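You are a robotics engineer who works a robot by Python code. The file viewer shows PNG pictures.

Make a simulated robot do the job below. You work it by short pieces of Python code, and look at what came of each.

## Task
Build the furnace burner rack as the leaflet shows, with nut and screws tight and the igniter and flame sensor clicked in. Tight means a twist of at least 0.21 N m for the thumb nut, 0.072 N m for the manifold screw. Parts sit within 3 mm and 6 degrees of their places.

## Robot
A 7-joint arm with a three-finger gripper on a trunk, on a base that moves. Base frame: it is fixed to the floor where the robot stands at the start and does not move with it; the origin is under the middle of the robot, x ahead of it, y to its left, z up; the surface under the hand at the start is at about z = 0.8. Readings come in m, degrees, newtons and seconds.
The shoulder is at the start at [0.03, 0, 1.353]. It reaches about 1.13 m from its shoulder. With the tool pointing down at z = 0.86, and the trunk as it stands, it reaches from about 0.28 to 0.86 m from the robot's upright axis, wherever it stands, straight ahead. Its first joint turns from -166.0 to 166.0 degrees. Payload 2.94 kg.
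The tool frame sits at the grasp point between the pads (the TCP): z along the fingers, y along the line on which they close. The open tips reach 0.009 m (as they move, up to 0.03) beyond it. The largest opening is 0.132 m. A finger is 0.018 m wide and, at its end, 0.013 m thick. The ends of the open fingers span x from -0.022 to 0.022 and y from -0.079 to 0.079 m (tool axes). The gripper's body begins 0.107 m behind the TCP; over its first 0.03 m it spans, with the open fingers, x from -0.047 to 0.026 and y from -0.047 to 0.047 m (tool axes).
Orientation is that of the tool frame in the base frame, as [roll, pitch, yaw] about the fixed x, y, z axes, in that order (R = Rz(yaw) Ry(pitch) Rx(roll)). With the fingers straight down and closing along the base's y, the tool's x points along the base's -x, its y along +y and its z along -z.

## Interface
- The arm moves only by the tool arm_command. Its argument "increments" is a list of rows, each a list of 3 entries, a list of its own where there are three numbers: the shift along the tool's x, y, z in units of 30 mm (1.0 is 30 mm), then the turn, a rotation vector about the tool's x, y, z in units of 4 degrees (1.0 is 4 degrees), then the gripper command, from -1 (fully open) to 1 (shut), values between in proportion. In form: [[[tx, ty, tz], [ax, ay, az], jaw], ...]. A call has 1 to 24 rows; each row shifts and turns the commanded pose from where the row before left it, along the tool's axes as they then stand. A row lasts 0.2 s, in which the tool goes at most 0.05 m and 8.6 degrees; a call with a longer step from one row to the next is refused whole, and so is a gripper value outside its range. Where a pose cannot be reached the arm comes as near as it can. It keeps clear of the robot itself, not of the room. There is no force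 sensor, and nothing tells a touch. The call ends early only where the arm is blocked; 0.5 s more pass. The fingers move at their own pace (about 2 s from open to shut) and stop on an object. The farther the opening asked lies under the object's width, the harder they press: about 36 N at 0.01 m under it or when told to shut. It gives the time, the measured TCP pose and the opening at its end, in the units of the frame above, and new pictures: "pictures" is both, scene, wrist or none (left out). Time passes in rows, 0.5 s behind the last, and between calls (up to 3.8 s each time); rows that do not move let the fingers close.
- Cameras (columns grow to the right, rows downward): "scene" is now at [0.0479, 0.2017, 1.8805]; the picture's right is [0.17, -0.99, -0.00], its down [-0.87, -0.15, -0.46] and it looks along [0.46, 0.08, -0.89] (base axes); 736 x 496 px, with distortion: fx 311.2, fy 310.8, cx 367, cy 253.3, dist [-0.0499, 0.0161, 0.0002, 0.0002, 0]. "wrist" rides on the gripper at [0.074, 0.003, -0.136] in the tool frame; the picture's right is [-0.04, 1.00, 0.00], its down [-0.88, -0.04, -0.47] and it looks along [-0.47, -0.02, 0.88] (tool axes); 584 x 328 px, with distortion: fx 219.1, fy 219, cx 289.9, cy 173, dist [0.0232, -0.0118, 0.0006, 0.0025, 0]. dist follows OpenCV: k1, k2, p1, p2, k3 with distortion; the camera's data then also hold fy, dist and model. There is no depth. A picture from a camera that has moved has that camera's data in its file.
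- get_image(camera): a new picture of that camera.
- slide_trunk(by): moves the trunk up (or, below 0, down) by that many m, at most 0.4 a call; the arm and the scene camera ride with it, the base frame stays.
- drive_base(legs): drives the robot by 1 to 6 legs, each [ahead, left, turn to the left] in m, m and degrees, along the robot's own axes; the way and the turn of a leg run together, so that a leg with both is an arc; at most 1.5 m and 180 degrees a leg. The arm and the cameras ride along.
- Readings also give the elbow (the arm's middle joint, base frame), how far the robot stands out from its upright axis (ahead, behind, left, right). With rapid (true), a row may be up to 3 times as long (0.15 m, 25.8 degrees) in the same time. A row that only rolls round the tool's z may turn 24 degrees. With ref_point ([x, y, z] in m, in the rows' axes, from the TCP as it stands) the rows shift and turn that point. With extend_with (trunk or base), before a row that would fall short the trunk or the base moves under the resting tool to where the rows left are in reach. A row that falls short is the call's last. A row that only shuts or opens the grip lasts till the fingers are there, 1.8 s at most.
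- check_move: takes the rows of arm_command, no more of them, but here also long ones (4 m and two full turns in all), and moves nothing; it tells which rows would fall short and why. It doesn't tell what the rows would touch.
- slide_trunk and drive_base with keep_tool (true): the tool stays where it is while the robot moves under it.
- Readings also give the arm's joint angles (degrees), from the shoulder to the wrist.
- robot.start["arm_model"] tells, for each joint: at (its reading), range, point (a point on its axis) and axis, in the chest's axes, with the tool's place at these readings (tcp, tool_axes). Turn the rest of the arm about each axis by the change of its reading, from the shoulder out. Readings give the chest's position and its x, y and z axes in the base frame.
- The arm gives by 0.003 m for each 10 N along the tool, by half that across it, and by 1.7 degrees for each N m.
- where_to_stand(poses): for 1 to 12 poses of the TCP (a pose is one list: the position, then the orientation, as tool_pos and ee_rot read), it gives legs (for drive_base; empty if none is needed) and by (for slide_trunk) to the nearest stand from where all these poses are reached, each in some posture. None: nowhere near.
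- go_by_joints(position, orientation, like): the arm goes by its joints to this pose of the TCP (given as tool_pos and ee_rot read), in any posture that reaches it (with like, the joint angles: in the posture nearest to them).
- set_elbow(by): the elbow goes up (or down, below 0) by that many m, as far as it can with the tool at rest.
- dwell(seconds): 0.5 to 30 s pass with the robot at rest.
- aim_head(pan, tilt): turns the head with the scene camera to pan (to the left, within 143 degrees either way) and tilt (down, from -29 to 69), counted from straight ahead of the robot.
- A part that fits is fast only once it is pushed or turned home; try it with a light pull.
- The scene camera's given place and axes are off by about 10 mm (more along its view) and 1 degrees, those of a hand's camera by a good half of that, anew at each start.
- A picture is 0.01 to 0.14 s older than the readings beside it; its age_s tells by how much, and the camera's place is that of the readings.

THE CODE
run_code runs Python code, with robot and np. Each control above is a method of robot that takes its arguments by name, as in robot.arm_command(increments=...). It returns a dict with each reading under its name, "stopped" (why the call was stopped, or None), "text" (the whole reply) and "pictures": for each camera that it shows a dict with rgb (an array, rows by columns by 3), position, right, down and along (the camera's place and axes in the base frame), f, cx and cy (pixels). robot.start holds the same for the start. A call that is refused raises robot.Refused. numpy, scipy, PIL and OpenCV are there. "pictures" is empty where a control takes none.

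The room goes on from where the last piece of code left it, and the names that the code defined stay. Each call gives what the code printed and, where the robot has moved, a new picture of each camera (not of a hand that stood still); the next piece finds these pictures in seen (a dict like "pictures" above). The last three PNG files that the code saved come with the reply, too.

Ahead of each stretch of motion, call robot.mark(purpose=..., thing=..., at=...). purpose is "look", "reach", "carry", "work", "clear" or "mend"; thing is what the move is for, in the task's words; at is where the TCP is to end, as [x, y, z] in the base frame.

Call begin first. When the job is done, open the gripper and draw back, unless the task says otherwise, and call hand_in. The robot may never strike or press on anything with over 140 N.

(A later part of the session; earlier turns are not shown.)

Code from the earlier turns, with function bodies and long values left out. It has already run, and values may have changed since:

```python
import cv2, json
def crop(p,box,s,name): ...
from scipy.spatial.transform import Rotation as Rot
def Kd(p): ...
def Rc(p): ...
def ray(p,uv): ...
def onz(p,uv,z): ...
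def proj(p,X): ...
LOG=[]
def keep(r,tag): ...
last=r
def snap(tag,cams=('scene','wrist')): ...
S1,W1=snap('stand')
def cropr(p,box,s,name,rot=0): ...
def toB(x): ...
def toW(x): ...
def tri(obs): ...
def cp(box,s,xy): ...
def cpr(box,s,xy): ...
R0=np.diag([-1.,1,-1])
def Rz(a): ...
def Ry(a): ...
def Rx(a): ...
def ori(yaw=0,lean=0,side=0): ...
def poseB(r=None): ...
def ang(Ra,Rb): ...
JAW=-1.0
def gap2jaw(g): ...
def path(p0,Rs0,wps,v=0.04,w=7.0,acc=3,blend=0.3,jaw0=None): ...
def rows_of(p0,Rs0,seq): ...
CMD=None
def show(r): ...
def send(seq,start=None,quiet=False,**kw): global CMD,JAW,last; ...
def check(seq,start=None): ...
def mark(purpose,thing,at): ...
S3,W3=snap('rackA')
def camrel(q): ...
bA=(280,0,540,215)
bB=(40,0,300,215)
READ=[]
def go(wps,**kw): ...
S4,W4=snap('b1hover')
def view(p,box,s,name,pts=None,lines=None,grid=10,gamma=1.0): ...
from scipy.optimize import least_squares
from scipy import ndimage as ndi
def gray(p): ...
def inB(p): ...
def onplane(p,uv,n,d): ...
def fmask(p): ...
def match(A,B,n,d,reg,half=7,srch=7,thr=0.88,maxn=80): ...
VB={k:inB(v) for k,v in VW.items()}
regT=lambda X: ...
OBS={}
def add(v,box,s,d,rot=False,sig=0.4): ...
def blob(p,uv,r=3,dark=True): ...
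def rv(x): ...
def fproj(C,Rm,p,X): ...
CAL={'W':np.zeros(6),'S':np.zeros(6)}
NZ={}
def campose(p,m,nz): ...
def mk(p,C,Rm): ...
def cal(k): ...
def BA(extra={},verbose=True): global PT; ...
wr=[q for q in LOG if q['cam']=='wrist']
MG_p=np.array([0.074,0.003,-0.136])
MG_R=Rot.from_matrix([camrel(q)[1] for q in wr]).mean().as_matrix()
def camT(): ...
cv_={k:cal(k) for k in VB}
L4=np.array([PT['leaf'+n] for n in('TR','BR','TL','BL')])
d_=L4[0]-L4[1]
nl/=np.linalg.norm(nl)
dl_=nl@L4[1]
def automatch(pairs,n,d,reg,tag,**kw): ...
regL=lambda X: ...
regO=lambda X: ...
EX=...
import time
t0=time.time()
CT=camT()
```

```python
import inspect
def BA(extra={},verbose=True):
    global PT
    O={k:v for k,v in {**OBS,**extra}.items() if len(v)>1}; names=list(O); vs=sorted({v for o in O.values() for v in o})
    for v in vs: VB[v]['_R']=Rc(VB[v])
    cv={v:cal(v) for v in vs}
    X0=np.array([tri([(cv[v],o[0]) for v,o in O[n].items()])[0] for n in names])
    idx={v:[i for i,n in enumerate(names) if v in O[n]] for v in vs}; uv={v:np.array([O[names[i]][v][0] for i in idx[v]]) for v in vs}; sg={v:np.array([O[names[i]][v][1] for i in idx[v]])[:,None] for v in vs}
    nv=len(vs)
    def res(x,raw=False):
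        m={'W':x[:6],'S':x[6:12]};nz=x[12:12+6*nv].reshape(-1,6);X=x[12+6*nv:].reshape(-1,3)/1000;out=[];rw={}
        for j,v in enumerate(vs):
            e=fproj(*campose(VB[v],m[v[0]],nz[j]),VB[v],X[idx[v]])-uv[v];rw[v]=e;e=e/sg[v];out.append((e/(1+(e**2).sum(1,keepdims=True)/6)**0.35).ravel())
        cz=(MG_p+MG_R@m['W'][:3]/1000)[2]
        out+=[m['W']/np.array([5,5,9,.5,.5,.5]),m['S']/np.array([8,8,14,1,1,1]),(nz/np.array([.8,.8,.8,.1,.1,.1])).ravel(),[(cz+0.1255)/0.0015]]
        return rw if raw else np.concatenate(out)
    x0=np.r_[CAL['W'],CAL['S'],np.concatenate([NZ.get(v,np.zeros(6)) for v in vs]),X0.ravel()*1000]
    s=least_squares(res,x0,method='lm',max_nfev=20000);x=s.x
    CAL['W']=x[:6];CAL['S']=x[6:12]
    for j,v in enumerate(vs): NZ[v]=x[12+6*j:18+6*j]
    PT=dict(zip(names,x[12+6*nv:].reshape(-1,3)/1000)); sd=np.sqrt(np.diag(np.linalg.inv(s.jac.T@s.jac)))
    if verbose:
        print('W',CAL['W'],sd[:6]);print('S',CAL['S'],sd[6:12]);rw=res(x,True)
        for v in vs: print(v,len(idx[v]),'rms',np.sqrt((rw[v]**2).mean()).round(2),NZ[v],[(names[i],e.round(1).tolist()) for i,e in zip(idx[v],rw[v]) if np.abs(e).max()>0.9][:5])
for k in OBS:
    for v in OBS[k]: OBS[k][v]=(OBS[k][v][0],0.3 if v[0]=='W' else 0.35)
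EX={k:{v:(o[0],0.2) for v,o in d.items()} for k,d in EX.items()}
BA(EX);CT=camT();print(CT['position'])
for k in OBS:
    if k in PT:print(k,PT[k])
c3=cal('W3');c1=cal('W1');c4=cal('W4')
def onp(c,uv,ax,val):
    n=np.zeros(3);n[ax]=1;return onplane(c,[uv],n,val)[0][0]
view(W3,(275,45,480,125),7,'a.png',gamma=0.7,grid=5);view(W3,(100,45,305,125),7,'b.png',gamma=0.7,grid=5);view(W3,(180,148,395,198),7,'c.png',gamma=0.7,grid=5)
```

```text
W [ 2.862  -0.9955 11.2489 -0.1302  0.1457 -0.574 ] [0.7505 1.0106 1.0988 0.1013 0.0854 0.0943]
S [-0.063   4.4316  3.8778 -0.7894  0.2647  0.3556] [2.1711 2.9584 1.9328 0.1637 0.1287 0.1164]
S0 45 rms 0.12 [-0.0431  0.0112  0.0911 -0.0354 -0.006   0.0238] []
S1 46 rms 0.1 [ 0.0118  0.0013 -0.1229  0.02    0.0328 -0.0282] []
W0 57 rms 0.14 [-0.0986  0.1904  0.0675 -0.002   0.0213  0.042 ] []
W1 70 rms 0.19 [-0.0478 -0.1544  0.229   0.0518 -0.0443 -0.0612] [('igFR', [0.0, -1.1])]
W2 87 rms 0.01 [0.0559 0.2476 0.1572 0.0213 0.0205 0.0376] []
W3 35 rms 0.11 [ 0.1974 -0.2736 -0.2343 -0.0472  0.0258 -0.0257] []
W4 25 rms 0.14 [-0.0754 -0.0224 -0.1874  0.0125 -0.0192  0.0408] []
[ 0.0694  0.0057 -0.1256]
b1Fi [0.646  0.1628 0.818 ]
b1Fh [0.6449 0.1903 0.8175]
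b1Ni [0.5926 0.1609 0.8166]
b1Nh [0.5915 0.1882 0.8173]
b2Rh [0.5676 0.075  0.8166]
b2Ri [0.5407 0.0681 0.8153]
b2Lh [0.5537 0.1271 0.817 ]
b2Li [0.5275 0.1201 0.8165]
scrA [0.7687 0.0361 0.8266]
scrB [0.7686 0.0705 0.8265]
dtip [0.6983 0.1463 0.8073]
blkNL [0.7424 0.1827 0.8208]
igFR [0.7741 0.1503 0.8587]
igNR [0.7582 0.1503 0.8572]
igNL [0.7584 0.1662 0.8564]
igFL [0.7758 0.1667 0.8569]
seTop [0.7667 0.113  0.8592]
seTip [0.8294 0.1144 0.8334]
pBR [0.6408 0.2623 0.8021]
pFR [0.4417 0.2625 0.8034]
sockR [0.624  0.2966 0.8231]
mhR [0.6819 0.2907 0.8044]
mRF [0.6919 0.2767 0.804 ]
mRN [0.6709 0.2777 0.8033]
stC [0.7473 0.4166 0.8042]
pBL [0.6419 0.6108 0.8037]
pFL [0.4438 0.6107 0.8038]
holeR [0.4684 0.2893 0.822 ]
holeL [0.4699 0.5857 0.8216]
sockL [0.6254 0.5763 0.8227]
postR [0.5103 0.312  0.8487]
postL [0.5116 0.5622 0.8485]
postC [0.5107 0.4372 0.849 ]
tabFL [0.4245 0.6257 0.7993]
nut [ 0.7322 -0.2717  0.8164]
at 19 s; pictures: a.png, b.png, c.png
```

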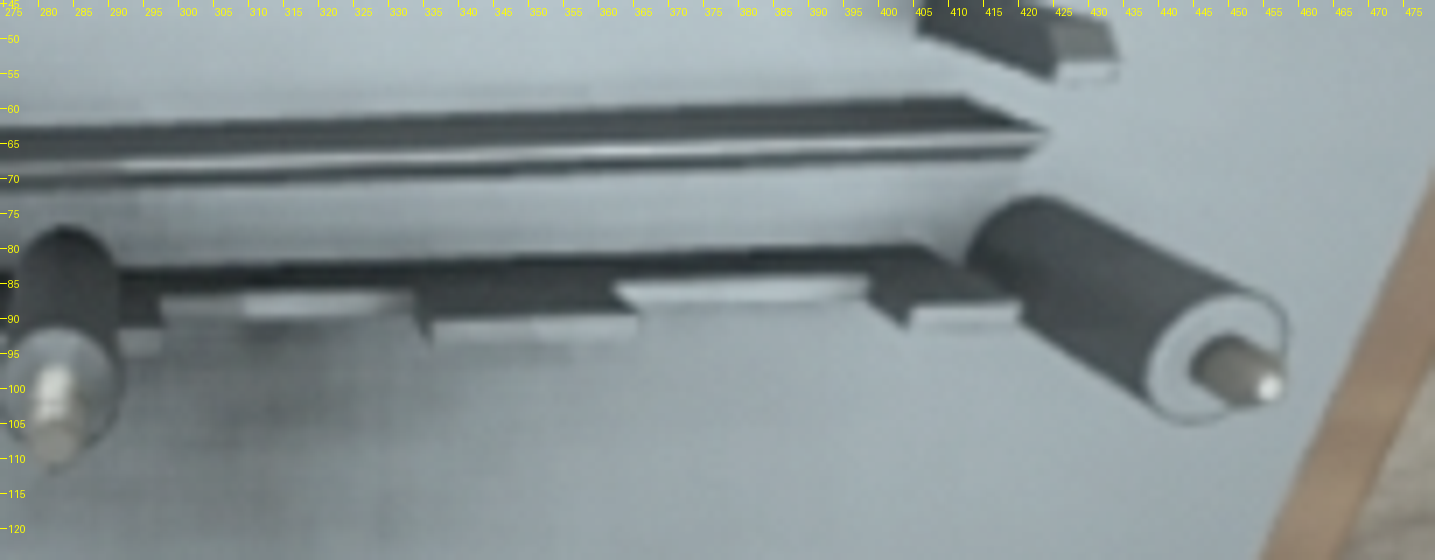

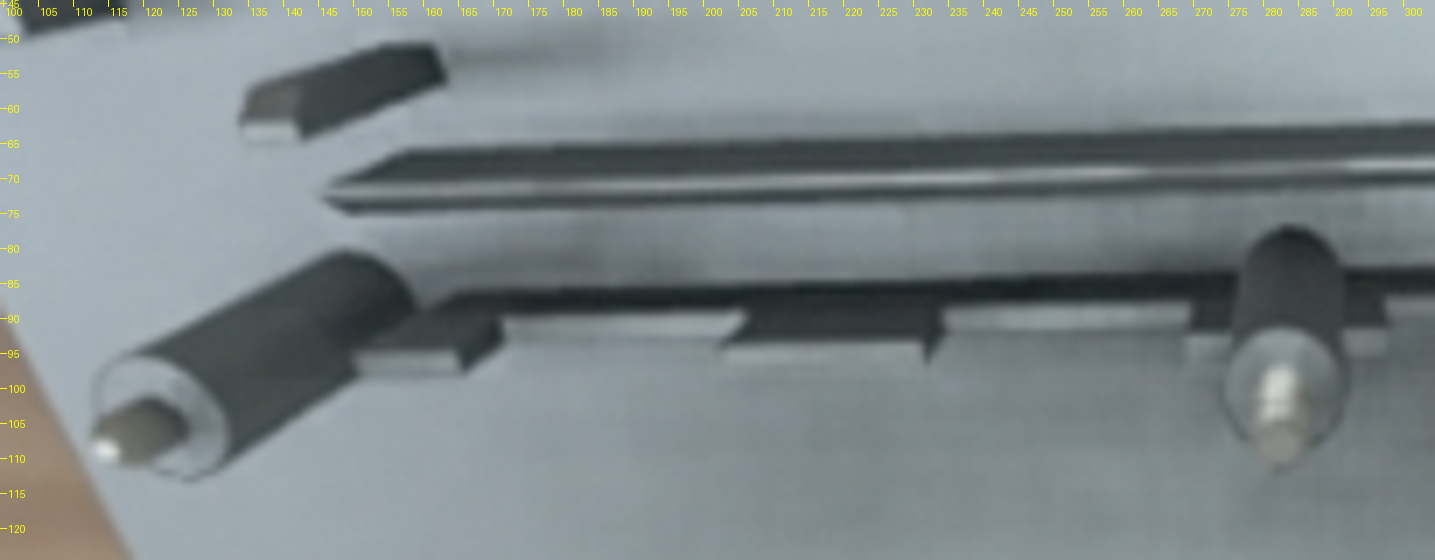

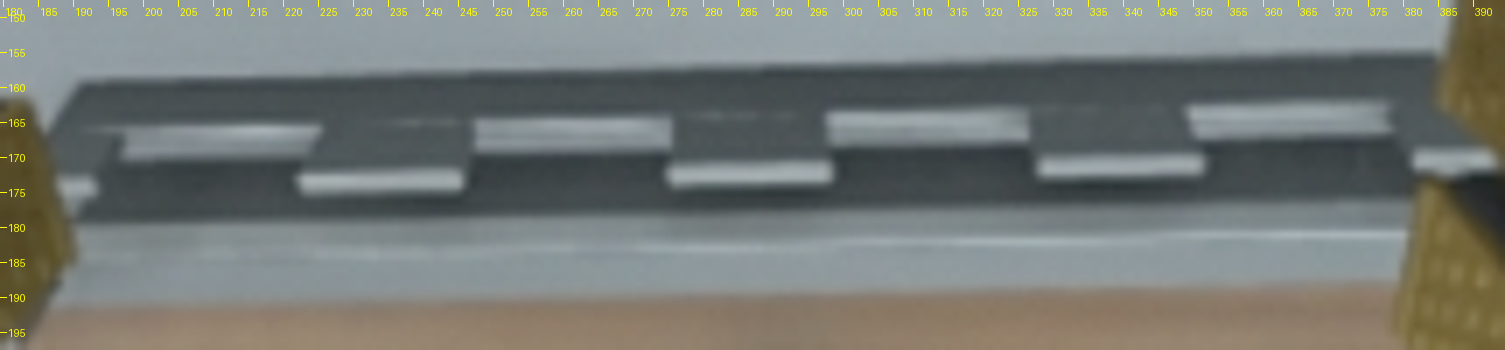

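```python
RK_o=np.array([0.5108,0.4372,0.]);RK_R=Rz(-0.28)   # rack frame: origin under the stud
def toK(x): return (np.array(x)-RK_o)@RK_R
def frK(x): return np.array(x,float)@RK_R.T+RK_o
def onK(c,uv,ax,val):
    n=RK_R[:,ax];return toK(onplane(c,[uv],n,val+n@RK_o)[0][0])
A=lambda xy:cp((275,45),7,xy);B_=lambda xy:cp((100,45),7,xy);C_=lambda xy:cp((180,148),7,xy)
ZP=0.8032
w1=onK(c3,A((965,97)),2,ZP);w2=onK(c3,B_((405,149)),2,ZP);print('front wall base',w1,w2)
x=(w1[0]+w2[0])/2;print(' top',onK(c3,A((1050,130)),0,x),onK(c3,B_((320,190)),0,x))
w1=onK(c3,A((920,243)),2,ZP);w2=onK(c3,B_((455,295)),2,ZP);print('near saddle base',w1,w2);x=(w1[0]+w2[0])/2
for n,uv in [('floor',A((868,274))),('floor',A((614,283))),('floor',A((414,290))),('floor',A((160,296))),('tooth',A((1020,303))),('tooth',A((910,306))),('tooth',A((638,315))),('tooth',A((433,321))),('tooth',A((160,329))),('tooth',B_((1186,335))),('tooth',B_((923,342))),('tooth',B_((725,346))),('tooth',B_((458,350))),('tooth',B_((354,352)))]: print(n,onK(c3,uv,0,x))
w1=onK(c3,C_((78,81)),2,ZP);w2=onK(c3,C_((1430,52)),2,ZP);print('far saddle base',w1,w2);x=(w1[0]+w2[0])/2
for n,uv in [('floor',(321,124)),('floor',(474,120)),('floor',(671,116)),('floor',(827,112)),('floor',(1029,107)),('floor',(1186,104)),('floor',(1390,100)),('tooth',(97,178)),('tooth',(298,174)),('tooth',(464,169)),('tooth',(668,165)),('tooth',(832,160)),('tooth',(1038,157)),('tooth',(1204,153)),('tooth',(1413,150))]: print(n,onK(c3,C_(uv),0,x))
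print('far wall base',onK(c3,C_((200,158)),2,ZP),onK(c3,C_((1300,138)),2,ZP))
x=onK(c3,C_((200,158)),2,ZP)[0]
print(' top of upright',onK(c3,C_((750,212)),0,x),' top',onK(c3,C_((750,246)),0,x+0.003))
for n,xy in [('wall base',(629,287)),('wall top',(629,363)),('saddle base',(697,287)),('saddle top',(703,382))]: print('W4',n,onK(c4,cp((190,210),6,xy),1,-0.114))
for k in('holeL','holeR','sockL','sockR','postL','postR','postC','pBR','pFL'):print(k,toK(PT[k]))
# burner b1 frame
def bframe(hL,hR,iL,iR):
    o=(hL+hR)/2;a=(hL-iL+hR-iR);a/=np.linalg.norm(a);y=(hL-hR+iL-iR);return o,np.degrees(np.arctan2(a[1],a[0])),np.degrees(np.arctan2(y[1],y[0]))-90
print(bframe(*[PT[k] for k in('b1Nh','b1Fh','b1Ni','b1Fi')]),bframe(*[PT[k] for k in('b2Lh','b2Rh','b2Li','b2Ri')]))
for n,xy in [('bell L',(372,197)),('bell R',(594,190)),('L',(388,400)),('R',(594,390)),('thr L',(442,530)),('thr R',(566,525)),('L',(430,720)),('R',(612,720))]: print(n,onz(c4,cp((210,55),7,xy),0.814))
view(W4,(335,40,495,140),9,'a.png',gamma=0.8);view(W4,(250,70,320,200),9,'b.png',gamma=0.8)
```

```text
front wall base [-0.0181  0.1126  0.8032] [-0.0182 -0.1126  0.8032]
 top [-0.0181  0.1129  0.8242] [-0.0181 -0.1115  0.8259]
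near saddle base [-0.0009  0.1121  0.8032] [-0.0002 -0.1129  0.8032]
floor [-0.0006  0.1008  0.8155]
floor [-0.0006  0.0692  0.8159]
floor [-0.0006  0.0442  0.8163]
floor [-0.0006  0.0122  0.8157]
tooth [-0.0006  0.1129  0.8295]
tooth [-0.0006  0.1003  0.8293]
tooth [-0.0006  0.0685  0.8295]
tooth [-0.0006  0.0444  0.8294]
tooth [-0.0006  0.0118  0.8295]
tooth [-0.0006 -0.0121  0.8297]
tooth [-0.0006 -0.0437  0.8299]
tooth [-0.0006 -0.0678  0.8297]
tooth [-0.0006 -0.1005  0.8289]
tooth [-0.0006 -0.1133  0.8288]
far saddle base [ 0.0812 -0.1124  0.8032] [0.081  0.1111 0.8032]
floor [ 0.0811 -0.0683  0.8174]
floor [ 0.0811 -0.044   0.8172]
floor [ 0.0811 -0.0126  0.8172]
floor [0.0811 0.0122 0.8169]
floor [0.0811 0.0441 0.8167]
floor [0.0811 0.0687 0.8167]
floor [0.0811 0.1004 0.8168]
tooth [ 0.0811 -0.0994  0.8308]
tooth [ 0.0811 -0.0687  0.8308]
tooth [ 0.0811 -0.0434  0.8303]
tooth [ 0.0811 -0.0123  0.8303]
tooth [0.0811 0.0126 0.8299]
tooth [0.0811 0.0437 0.8301]
tooth [0.0811 0.0686 0.8299]
tooth [0.0811 0.0995 0.8302]
far wall base [ 0.0975 -0.0961  0.8032] [0.0978 0.0931 0.8032]
 top of upright [ 0.0975 -0.0005  0.8214]  top [ 0.1005 -0.0005  0.8264]
W4 wall base [ 0.099  -0.114   0.8056]
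W4 wall top [ 0.0994 -0.114   0.8271]
W4 saddle base [ 0.0822 -0.114   0.8057]
W4 saddle top [ 0.0826 -0.114   0.8322]
holeL [-0.0417  0.1483  0.8216]
holeR [-0.0416 -0.1481  0.822 ]
sockL [0.114  0.1397 0.8227]
sockR [ 0.1139 -0.1401  0.8231]
postL [0.0001 0.125  0.8485]
postR [ 0.0001 -0.1252  0.8487]
postC [-0.0001 -0.      0.849 ]
pBR [ 0.1309 -0.1743  0.8021]
pFL [-0.0678  0.1732  0.8038]
(array([0.6182, 0.1892, 0.8174]), np.float64(92.34716407670012), np.float64(-267.802785848162)) (array([0.5607, 0.101 , 0.8168]), np.float64(14.602374652442991), np.float64(14.628952230744204))
bell L [0.6369 0.0806 0.814 ]
bell R [0.6076 0.0803 0.814 ]
L [0.6367 0.107  0.814 ]
R [0.6078 0.1061 0.814 ]
thr L [0.6301 0.1259 0.814 ]
thr R [0.612  0.1254 0.814 ]
L [0.6336 0.1562 0.814 ]
R [0.6053 0.1567 0.814 ]
at 19 s; pictures: a.png, b.png
```

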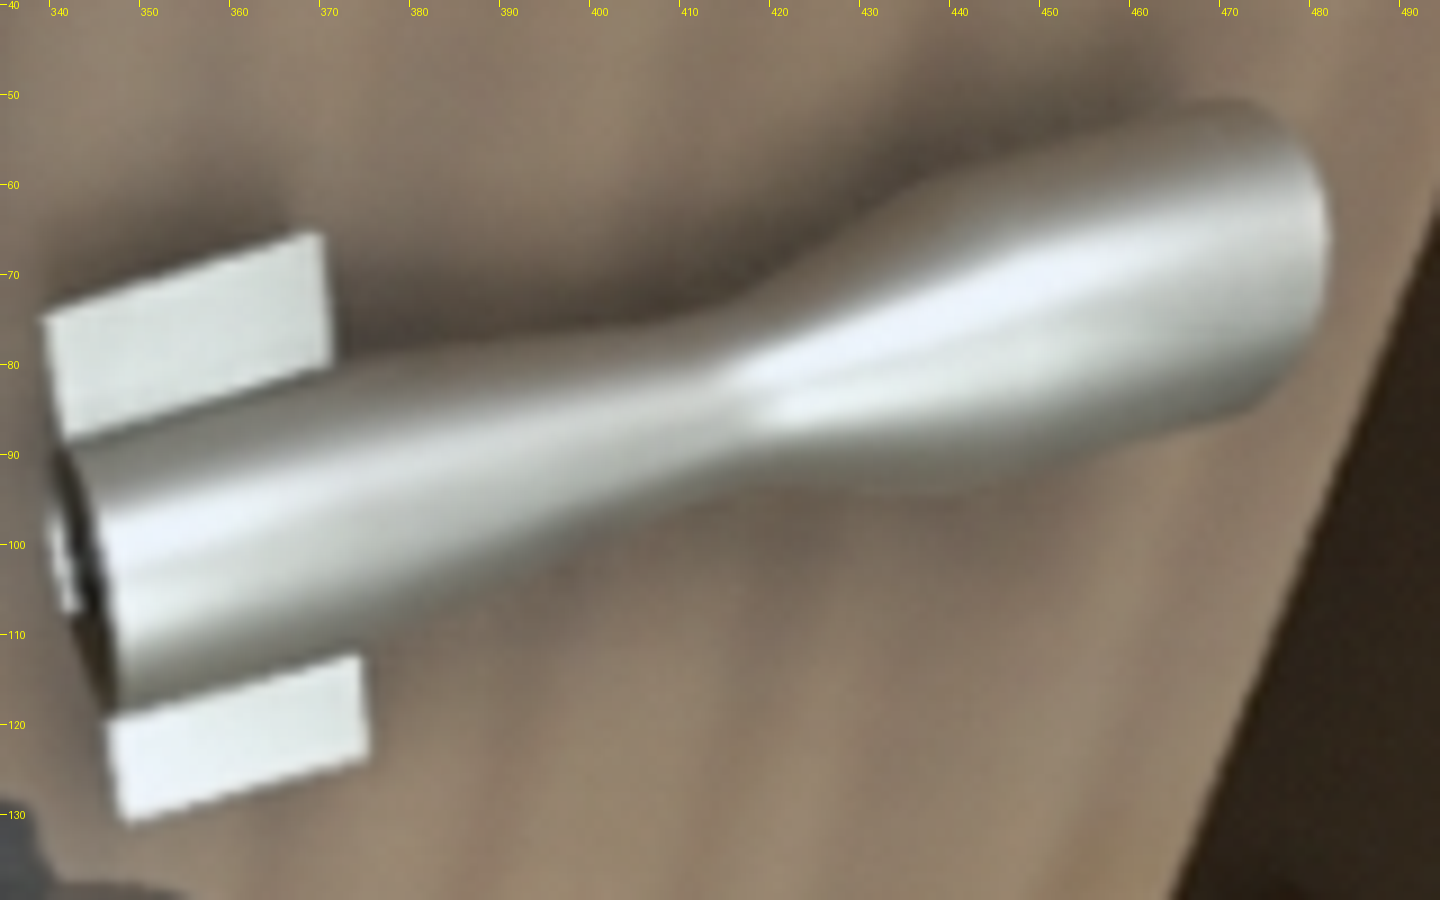

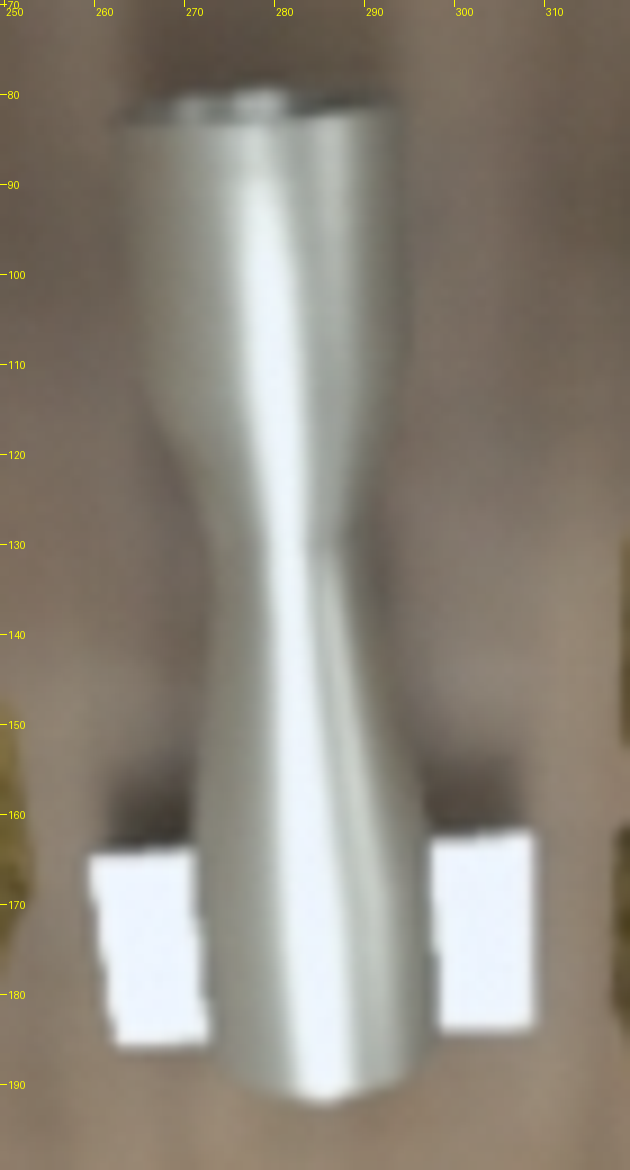

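```python
def toolof(c):
    Rt=Rc(c)@Rc(CT).T; return np.array(c['position'])-Rt@CT['position'],Rt
for k,i in(('W4',READ[-1][0]),):
    p,R=toolof(cal(k));print(k,p,(p-i[0])*1000,np.degrees(Rot.from_matrix(R@i[1].T).as_rotvec()))
p3,R3=toolof(cal('W3'));print('W3',(p3-np.array([0.5422,0.442,0.9006]))*1000,np.degrees(Rot.from_matrix(R3@ori(0,8).T).as_rotvec()))
p,R=toolof(cal('W4'));OFF=p-CMD[0]
def gt(wps,**kw):
    return go([{**w,'p':np.array(w['p'])-OFF} if 'p' in w else w for w in wps],**kw)
def dirv(a): return np.array([np.cos(np.radians(a)),np.sin(np.radians(a)),0])
def bgrasp(head,yaw,z=0.834): 
    p=np.array([head[0],head[1],z])-0.059*dirv(yaw)+0.001*dirv(yaw+90);return p,ori(yaw)
p,R=bgrasp((0.6182,0.1892),92.3);print(p)
mark('reach','burner',p)
r=gt([dict(p=p+[0,0,0.03],R=R,v=0.025),dict(p=p,v=0.012,jaw=gap2jaw(0.042))])
def grip(g,n=1,quiet=False):
    global last,JAW
    JAW=gap2jaw(g);r=robot.arm_command(increments=[[[0,0,0],[0,0,0],JAW]]*n);last=r
    READ.append((CMD,{k:v for k,v in r.items() if k!='pictures'}))
    if not quiet: show(r)
    return r
r=grip(0.018)
```

```text
W4 [0.6155 0.1268 0.9062] [-2.4689 -1.1549  1.2   ] [-0.0855  0.0715 -0.0816]
W3 [-1.0741 -3.1856  2.98  ] [-0.2093 -0.171   0.1738]
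[0.6196 0.1302 0.834 ]
t=20.6 p=[0.6195 0.1302 0.8335] yaw=92.5 lean=-0.0 side=0.3 gap=0.0421 J=[23.5, 5.7, 40.8, 99.6, 0.2, 34.1, -96.3] stop=None err_mm=[-2.5 -1.1  0.7] err_deg=[-0.01  0.3   0.2 ]
t=21.6 p=[0.6197 0.1299 0.833 ] yaw=92.6 lean=-0.4 side=0.2 gap=0.0231 J=[23.3, 5.6, 40.9, 99.7, -0.5, 33.7, -95.5] stop=None err_mm=[-2.3 -1.5  0.2] err_deg=[-0.41  0.18  0.3 ]
at 22 s; pictures: scene, wrist
```

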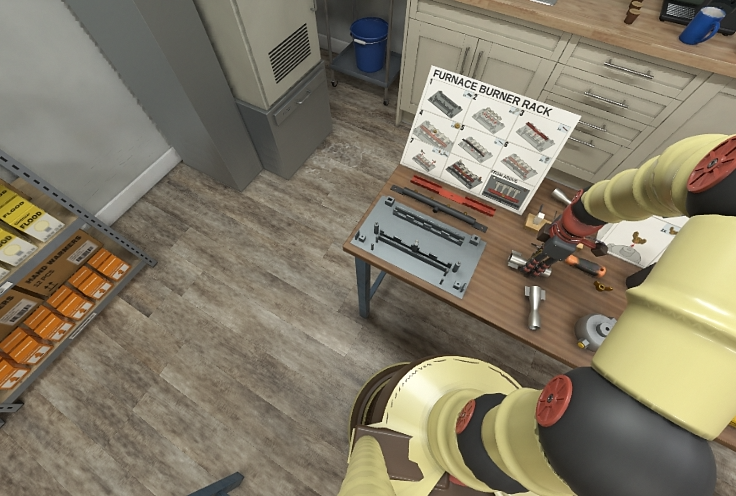

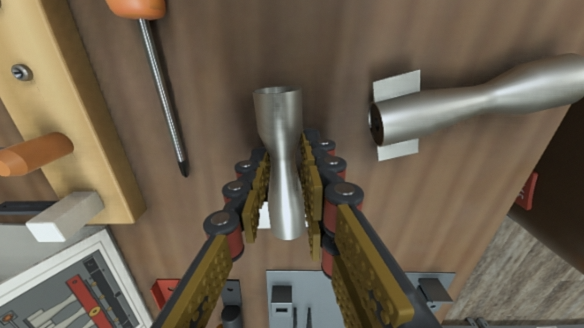

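```python
NV=4
def newview(tag):
    global NV
    NV+=1;S,Wv=snap(tag);k=f'W{NV}';VB[k]=inB(Wv);VB[f'S{NV}']=inB(S);VB[k]['cmd']=(CMD[0].copy(),CMD[1].copy());
    p,R=toolof(cal(k));print(k,'cam-derived tool - cmd',np.round((p-CMD[0])*1000,1),np.degrees(Rot.from_matrix(R@CMD[1].T).as_rotvec()).round(2));return k
k=newview('b1grip')
def circ(c,a,b,r,n=32): t=np.linspace(0,2*np.pi,n+1);return np.array(c)+r*(np.outer(np.cos(t),a)+np.outer(np.sin(t),b))
PROF=[(0,.0148),(.03,.0148),(.064,.009),(.084,.0148),(.110,.0148)]
def burner_lines(o,Rb,campos):
    # o: centre of head end, Rb[:,0]: towards the head, Rb[:,2]: up
    ax=Rb[:,0];v=campos-o;v-=ax*(v@ax);D=np.linalg.norm(v);v/=D;s=np.cross(ax,v)
    L=[circ(o,Rb[:,1],Rb[:,2],.0148),circ(o-.110*ax,Rb[:,1],Rb[:,2],.0148)]
    for sg in(1,-1):
        L.append(np.array([o-a*ax+r*(sg*s*np.sqrt(1-(r/D)**2)+v*r/D) for a,r in PROF]))
        L.append(np.array([o+Rb@np.array([x,sg*y,.0017]) for x,y in[(0,.0148),(0,.0268),(-.0278,.0268),(-.0278,.0148)]]))
    return L
def held(o,e):  # burner pose in tool frame
    return np.array(o), R0@Rot.from_euler('xyz',e,degrees=True).as_matrix()
o,Rb=held([-0.059,-0.001,0.0185],[0,0,0])
view(VB[k],(230,75,350,255),6.5,'a.png',lines=[proj(CT,l) for l in burner_lines(o,Rb,CT['position'])],gamma=0.8)
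```

```text
W5 cam-derived tool - cmd [-2.4 -1.6 -1. ] [-0.43  0.11  0.05]
at 22 s; pictures: a.png
```

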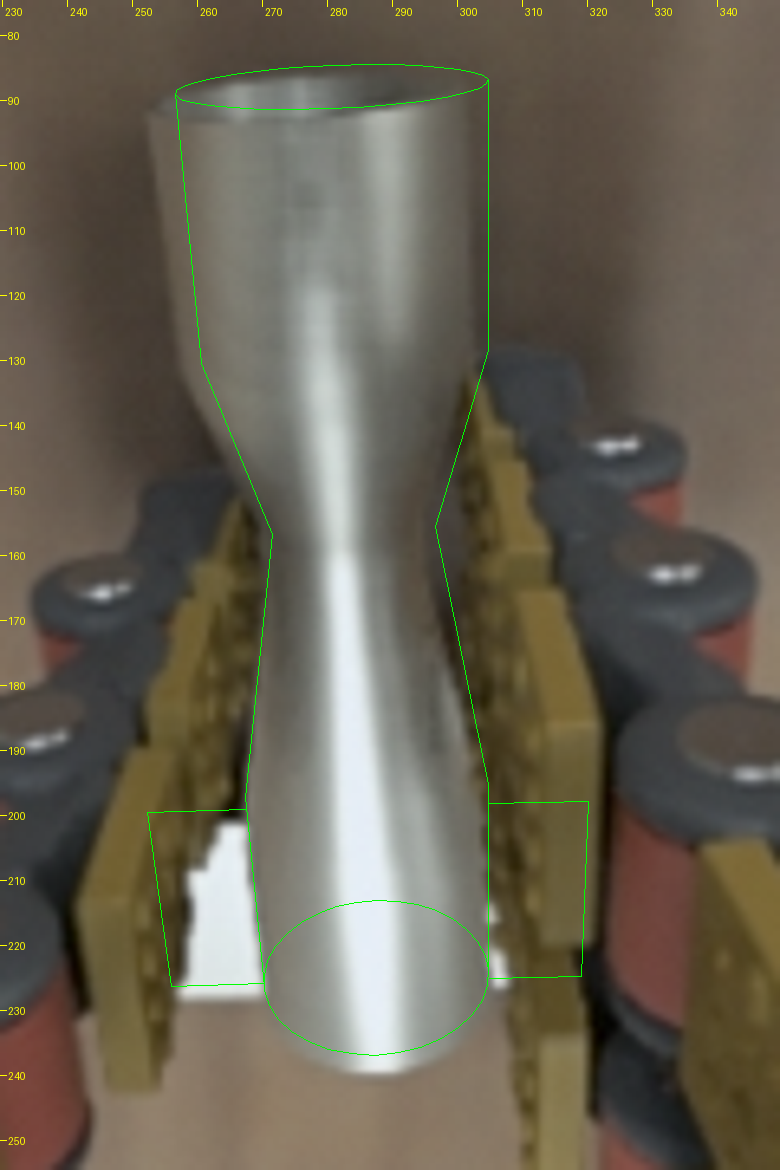

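```python
def pdist(q,L):
    a=L[:-1];b=L[1:];d=b-a;t=np.clip(((q-a)*d).sum(1)/np.maximum((d*d).sum(1),1e-12),-0.3 if len(L)<3 else 0,1.3 if len(L)<3 else 1);c=a+d*t[:,None];ds=np.linalg.norm(c-q,axis=1);i=ds.argmin()
    return ds[i]*np.sign(d[i,0]*(q-a[i])[1]-d[i,1]*(q-a[i])[0])
def fitl(fn,x0,sig,pts,s=0.4):
    """fn(x)-> list of 2D polylines; pts: (index, uv)"""
    x0=np.array(x0,float);sig=np.array(sig,float)
    def res(z):
        L=fn(x0+z*sig);return np.r_[[pdist(np.array(q),L[i])/s for i,q in pts],z]
    r=least_squares(res,np.zeros(len(x0)),diff_step=None,x_scale=1.0,loss='soft_l1',f_scale=2);sd=np.sqrt(np.diag(np.linalg.pinv(r.jac.T@r.jac)))*sig
    print('fit',x0+r.x*sig,'sd',sd,'res',np.round(r.fun[:len(pts)]*s,1));return x0+r.x*sig
def bfn(x): return [proj(CT,l) for l in burner_lines(*held(x[:3]/1000,x[3:]),CT['position'])]
f=lambda xy:cp((230,75),6.5,xy)
pts=[(1,f((149,113))),(1,f((300,121))),(1,f((330,75))),(1,f((230,123))),(4,f((155,160))),(4,f((178,350))),(2,f((470,150))),(2,f((472,300))),(0,f((378,1074))),(0,f((310,1050))),(0,f((450,1045))),(5,f((200,998))),(5,f((250,997))),(5,f((235,823))),(3,f((500,988))),(4,f((248,850))),(4,f((262,980))),(2,f((488,915))),(2,f((491,975)))]
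L=bfn(np.array([-59,-1,18.5,0,0,0.]));print([l.mean(0) for l in L])
if L[2].mean(0)[0]<L[4].mean(0)[0]: pts=[({2:4,4:2}.get(i,i),q) for i,q in pts]
if L[3].mean(0)[0]<L[5].mean(0)[0]: pts=[({3:5,5:3}.get(i,i),q) for i,q in pts]
xb=fitl(bfn,[-59,-1,18.5,0,0,0],[5,5,1.5,2,1,5],pts)
view(VB[k],(230,75,350,255),6.5,'a.png',lines=bfn(xb),gamma=0.8)
def tool_for(o_t,R_t,o_w,R_w):
    R=R_w@R_t.T;return o_w-R@o_t,R
def bplace(xb,y,dz=0): return tool_for(*held(xb[:3]/1000,[0,xb[4],xb[5]]),frK([0.0962,y,0.831+dz]),RK_R)
p,R=bplace(xb,0.0845,0.028);print(p)
mark('carry','burner',bplace(xb,0.0845)[0])
p0=CMD[0]+OFF
r=gt([dict(p=p0+[0,0.004,0.05],v=0.025),dict(p=[0.60,0.22,0.92],R=ori(70)),dict(p=[p[0],p[1]-0.03,0.92],R=R),dict(p=p,v=0.02)])
```

```text
[array([287.9638, 224.573 ]), array([281.3649,  87.8016]), array([265.2293, 159.9863]), array([312.1688, 211.5099]), array([303.0644, 158.1609]), array([261.4289, 212.7282])]
fit [-59.5378  -0.7075  17.0341   0.4334   0.4048   1.332 ] sd [0.2185 0.1792 0.3073 0.7969 0.3729 0.1351] res [-0.3  0.2  0.3  0.2 -0.1 -0.4  0.5  0.1 -1.   0.6  0.1  0.1 -0.  -0.1 -0.   0.3 -0.2 -0.2 -0. ]
[0.5478 0.5236 0.8756]
t=26.9 p=[0.5487 0.5235 0.8751] yaw=-1.7 lean=0.3 side=0.0 gap=0.0231 J=[-21.8, 10.5, 35.5, 91.7, -0.2, 41.8, 43.4] stop=None err_mm=[-1.5 -1.2  0.7] err_deg=[-0.01  0.1  -0.09]
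at 27 s; pictures: scene, wrist, a.png
```

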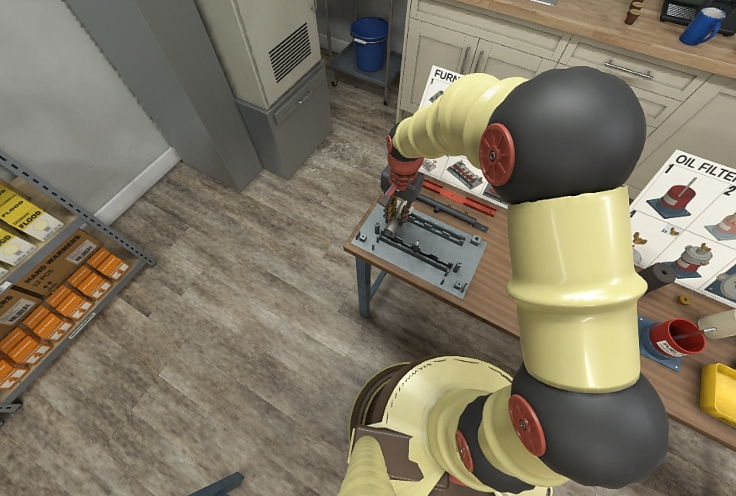

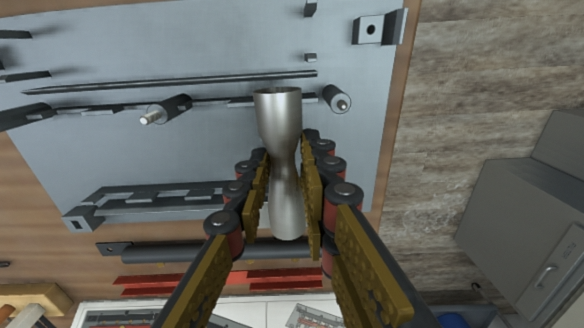

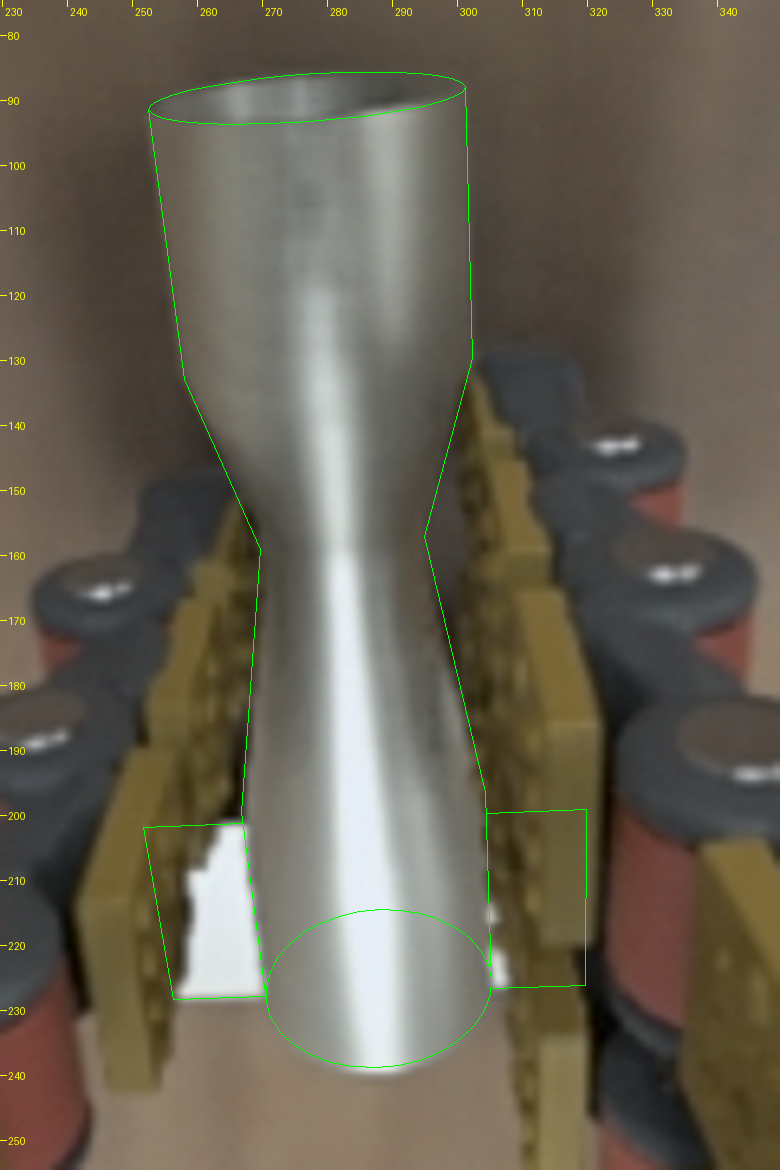

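```python
k=newview('b1over')
RP=dict(px0=-.068,px1=.131,py=.174,fw0=-.0181,wy=.1126,fwz=.825,ns0=-.0006,th=.003,nf=.816,nt=.8297,fs0=.0811,ff=.8168,pitch=.0563,nw=.016,bw0=.0975,bwz=.8214,pr=.0075,py2=.1251,pz=.8487,bx=-.0417,by=.1482,bh=.0095,bz=.8218,sx=.114,sy=.14,sh=.0115,sz=.823,hr=.0025)
def rack_model(P):
    g=type('o',(),P);Bx=[];Cy=[]
    Bx.append((g.px0,g.px1,-g.py,g.py,.8,ZP))
    Bx.append((g.fw0,g.fw0+g.th,-g.wy,g.wy,ZP,g.bwz))
    Bx.append((g.bw0,g.bw0+g.th,-g.wy,g.wy,ZP,g.bwz))
    cs=[-1.5*g.pitch,-.5*g.pitch,.5*g.pitch,1.5*g.pitch];ed=[-g.wy]+[c+s*g.nw for c in cs for s in(-1,1)]+[g.wy]
    for x0,zf in((g.ns0,g.nf),(g.fs0,g.ff)):
        Bx.append((x0,x0+g.th,-g.wy,g.wy,ZP,zf))
        for i in range(5):Bx.append((x0,x0+g.th,ed[2*i],ed[2*i+1],zf,g.nt))
    for s in(-1,1):
        Bx.append((g.bx-g.bh,g.bx+g.bh,s*g.by-g.bh,s*g.by+g.bh,ZP,g.bz))
        Bx.append((g.sx-g.sh,g.sx+g.sh,s*g.sy-g.sh,s*g.sy+g.sh,ZP,g.sz))
    for y in(-g.py2,0,g.py2):Cy.append((0,y,g.pr,ZP,g.pz))
    E=[]
    for i,(x0,x1,y0,y1,z0,z1) in enumerate(Bx):
        c=[(x0,y0),(x1,y0),(x1,y1),(x0,y1)]
        for j in range(4):
            a,b=c[j],c[(j+1)%4]
            if i not in(1,2): E.append(((*a,z1),(*b,z1)))
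            if i>0:
                E.append(((*a,z0),(*a,z1)))
                if z0==ZP:E.append(((*a,z0),(*b,z0)))
    for (x,y,r,z0,z1) in Cy+[(g.bx,s*g.by,g.hr,0,g.bz) for s in(-1,1)]:
        for z in((z0,z1) if z0 else(z1,)):
            q=circ((x,y,z),[1,0,0],[0,1,0],r,12);E+=[(q[i],q[i+1]) for i in range(12)]
    return np.array(Bx),np.array(Cy),np.array(E,float)
def hidden(C,X,Bx,Cy):
    d=X-C;Ln=np.linalg.norm(d,axis=1);h=np.zeros(len(X),bool);tm=1-0.0006/Ln
    with np.errstate(all='ignore'):
        for b in Bx:
            lo=b[0::2]+1e-4;hi=b[1::2]-1e-4;t1=(lo-C)/d;t2=(hi-C)/d;tn=np.minimum(t1,t2).max(1);tf=np.maximum(t1,t2).min(1);h|=(tn<tf)&(tn<tm)&(tf>0)
        for x,y,r,z0,z1 in Cy:
            o=C[:2]-[x,y];a=(d[:,:2]**2).sum(1);b=d[:,:2]@o;c=o@o-(r-3e-4)**2;D=np.sqrt(b*b-a*c);t1=(z0-C[2])/d[:,2];t2=(z1-1e-4-C[2])/d[:,2]
            tn=np.maximum((-b-D)/a,np.minimum(t1,t2));tf=np.minimum((-b+D)/a,np.maximum(t1,t2));h|=(tn<tf)&(tn<tm)
    return h
XBOX=[];XCYL=[(0,y,.003,.848,.864) for y in(-.125,0,.125)]
def gmask(p,extra=()):
    m=np.ones((328,584),np.uint8);g=p['gap']
    if g>0.12: m=fmask(p)
    else:
        w=(g-0.023)/2/0.16*219
        cv2.fillPoly(m,[np.array([(160-1.7*w,328),(200-1.4*w,215),(232-1.1*w,160),(248-w,143),(272-w,143),(270-w,215),(245-1.4*w,262),(212-1.7*w,328)],int),np.array([(298+w,124),(322+w,124),(350+1.1*w,158),(367+1.4*w,190),(372+1.4*w,222),(446+1.7*w,328),(340+1.7*w,328),(304+w,262),(296+w,190)],int)],0)
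    for e in extra: cv2.fillPoly(m,[np.array(e,int)],0)
    return m
def samples(c,P,mask,step=3.0):
    Bx,Cy,E=rack_model(P);C=toK(c['position']);ei=[];tt=[]
    Rm=Rc(c);a=fproj(c['position'],Rm,c,frK(E[:,0]));b=fproj(c['position'],Rm,c,frK(E[:,1]))
    for i in range(len(E)):
        n=int(np.clip(np.linalg.norm(a[i]-b[i])/step,1,60));ei+=[i]*n;tt+=list((np.arange(n)+.5)/n)
    ei=np.array(ei);tt=np.array(tt)[:,None];X=E[ei,0]*(1-tt)+E[ei,1]*tt;Xw=frK(X);zc=(Xw-c['position'])@Rm
    uv=fproj(c['position'],Rm,c,Xw);tg=fproj(c['position'],Rm,c,frK(X+(E[ei,1]-E[ei,0])*0.01))-uv;tg/=np.linalg.norm(tg,axis=1,keepdims=True)+1e-12
    ok=(zc[:,2]>0.02)&(np.abs(zc[:,0]/zc[:,2])<1.5)&(uv[:,0]>4)&(uv[:,0]<579)&(uv[:,1]>4)&(uv[:,1]<323)
    ok&=~hidden(C,X,list(Bx)+list(c.get('xbox',[])),list(Cy)+XCYL);ok[ok]&=mask[uv[ok,1].astype(int),uv[ok,0].astype(int)]>0
    return ei[ok],tt[ok],uv[ok],np.c_[-tg[ok,1],tg[ok,0]]
def findedge(g,uv,nr,rng,thr=7):
    s=np.arange(-rng-1,rng+1.01,.25);tg=np.c_[nr[:,1],-nr[:,0]]
    pr=sum(ndi.map_coordinates(g,[(uv[:,1]+o*tg[:,1])[:,None]+nr[:,1:]*s,(uv[:,0]+o*tg[:,0])[:,None]+nr[:,:1]*s],order=3,mode='nearest') for o in(-.7,0,.7))/3
    d=np.abs(pr[:,4:]-pr[:,:-4]);s=s[2:-2];w=d*np.exp(-s**2/(2*(rng*.9)**2));pk=np.zeros_like(d,bool);pk[:,1:-1]=(d[:,1:-1]>=d[:,2:])&(d[:,1:-1]>d[:,:-2]);i=(w*pk).argmax(1);r=np.arange(len(i));ok=pk[r,i]&(d[r,i]>thr);i=np.clip(i,1,len(s)-2)
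    a,b,c=d[r,i-1],d[r,i],d[r,i+1];off=s[i]+.25*.5*(a-c)/np.minimum(a-2*b+c,-1e-6)
    return uv+nr*off[:,None],ok,b
def rackfit(keys,free=(),rngs=(3,2,1.3),verbose=True,sigp=(1.0,0.12)):
    global RP
    free=list(free)
    for rng in rngs:
        D={}
        for k in keys:
            c=cal(k);VB[k]['_R']=Rc(VB[k]);ei,tt,uv,nr=samples(c,RP,gmask(c,c.get('mask',())));q,ok,st=findedge(gray(c),uv,nr,rng);D[k]=(ei[ok],tt[ok],q[ok],nr[ok],np.clip(st[ok]/25,.3,1))
        def res(x,raw=False):
            P=dict(RP);P.update({n:RP[n]+x[6*len(keys)+i]/1000 for i,n in enumerate(free)});E=rack_model(P)[2];out=[]
            for j,k in enumerate(keys):
                ei,tt,q,nr,w=D[k];nz=x[6*j:6*j+6];e=((fproj(*campose(VB[k],CAL['W'],nz),VB[k],frK(E[ei,0]*(1-tt)+E[ei,1]*tt))-q)*nr).sum(1)
                if raw: out.append(e);continue
                e=e/.35;out+=[0.6*w*e/np.sqrt(1+e*e/2),nz/np.repeat(sigp,3)]
            return out if raw else np.concatenate(out+[x[6*len(keys):]/1.5])
        s=least_squares(res,np.r_[np.concatenate([NZ.get(k,np.zeros(6)) for k in keys]),np.zeros(len(free))],method='lm');rw=res(s.x,True)
        for j,k in enumerate(keys):NZ[k]=s.x[6*j:6*j+6]
        RP.update({n:RP[n]+s.x[6*len(keys)+i]/1000 for i,n in enumerate(free)})
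    if verbose:
        for k,e in zip(keys,rw):
            p,R=toolof(cal(k));print(k,len(e),'med',np.median(np.abs(e)).round(2),'nz',NZ[k].round(2),('tool-cmd',np.round((p-VB[k]['cmd'][0])*1000,1),np.degrees(Rot.from_matrix(R@VB[k]['cmd'][1].T).as_rotvec()).round(2)) if 'cmd' in VB[k] else '')
        if free: print({n:round(RP[n],4) for n in free})
def rview(k,box,s,name,lines=(),gamma=.8):
    c=cal(k);ei,tt,uv,nr=samples(c,RP,gmask(c,c.get('mask',())),2.0);tg=np.c_[nr[:,1],-nr[:,0]]*.3
    view(c,box,s,name,lines=[np.array([a-t,a+t]) for a,t in zip(uv,tg)]+list(lines),gamma=gamma)
BM=[(249,82),(306,82),(310,243),(255,243)]
VB[k]['mask']=[BM]
rackfit(['W3','W1',k,'W4'],free=list(RP))
rview(k,(0,0,300,260),5,'a.png',bfn(xb));rview(k,(220,0,440,260),5,'b.png',bfn(xb))
```

```text
W6 cam-derived tool - cmd [-1.2 -2.   1.2] [ 0.08  0.14 -0.08]
W3 812 med 0.13 nz [-0.06 -0.55 -0.35  0.02 -0.01 -0.02] 
W1 642 med 0.16 nz [ 0.46  0.14  0.84  0.05 -0.02 -0.02] 
W6 649 med 0.12 nz [ 0.32  0.06 -0.92  0.1   0.05  0.05] ('tool-cmd', array([-1. , -1.7,  0.2]), array([ 0.18,  0.19, -0.03]))
W4 205 med 0.19 nz [-0.11  0.24 -0.08 -0.01 -0.02  0.04] 
{'px0': np.float64(-0.0683), 'px1': np.float64(0.1307), 'py': np.float64(0.1746), 'fw0': np.float64(-0.0185), 'wy': np.float64(0.112), 'fwz': np.float64(0.825), 'ns0': np.float64(-0.0013), 'th': np.float64(0.0029), 'nf': np.float64(0.8175), 'nt': np.float64(0.8311), 'fs0': np.float64(0.0807), 'ff': np.float64(0.8173), 'pitch': np.float64(0.056), 'nw': np.float64(0.0158), 'bw0': np.float64(0.0972), 'bwz': np.float64(0.8214), 'pr': np.float64(0.0067), 'py2': np.float64(0.125), 'pz': np.float64(0.848), 'bx': np.float64(-0.0418), 'by': np.float64(0.1482), 'bh': np.float64(0.0079), 'bz': np.float64(0.8217), 'sx': np.float64(0.1142), 'sy':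 np.float64(0.14), 'sh': np.float64(0.0111), 'sz': np.float64(0.8222), 'hr': np.float64(0.0027)}
at 27 s; pictures: a.png, b.png
```

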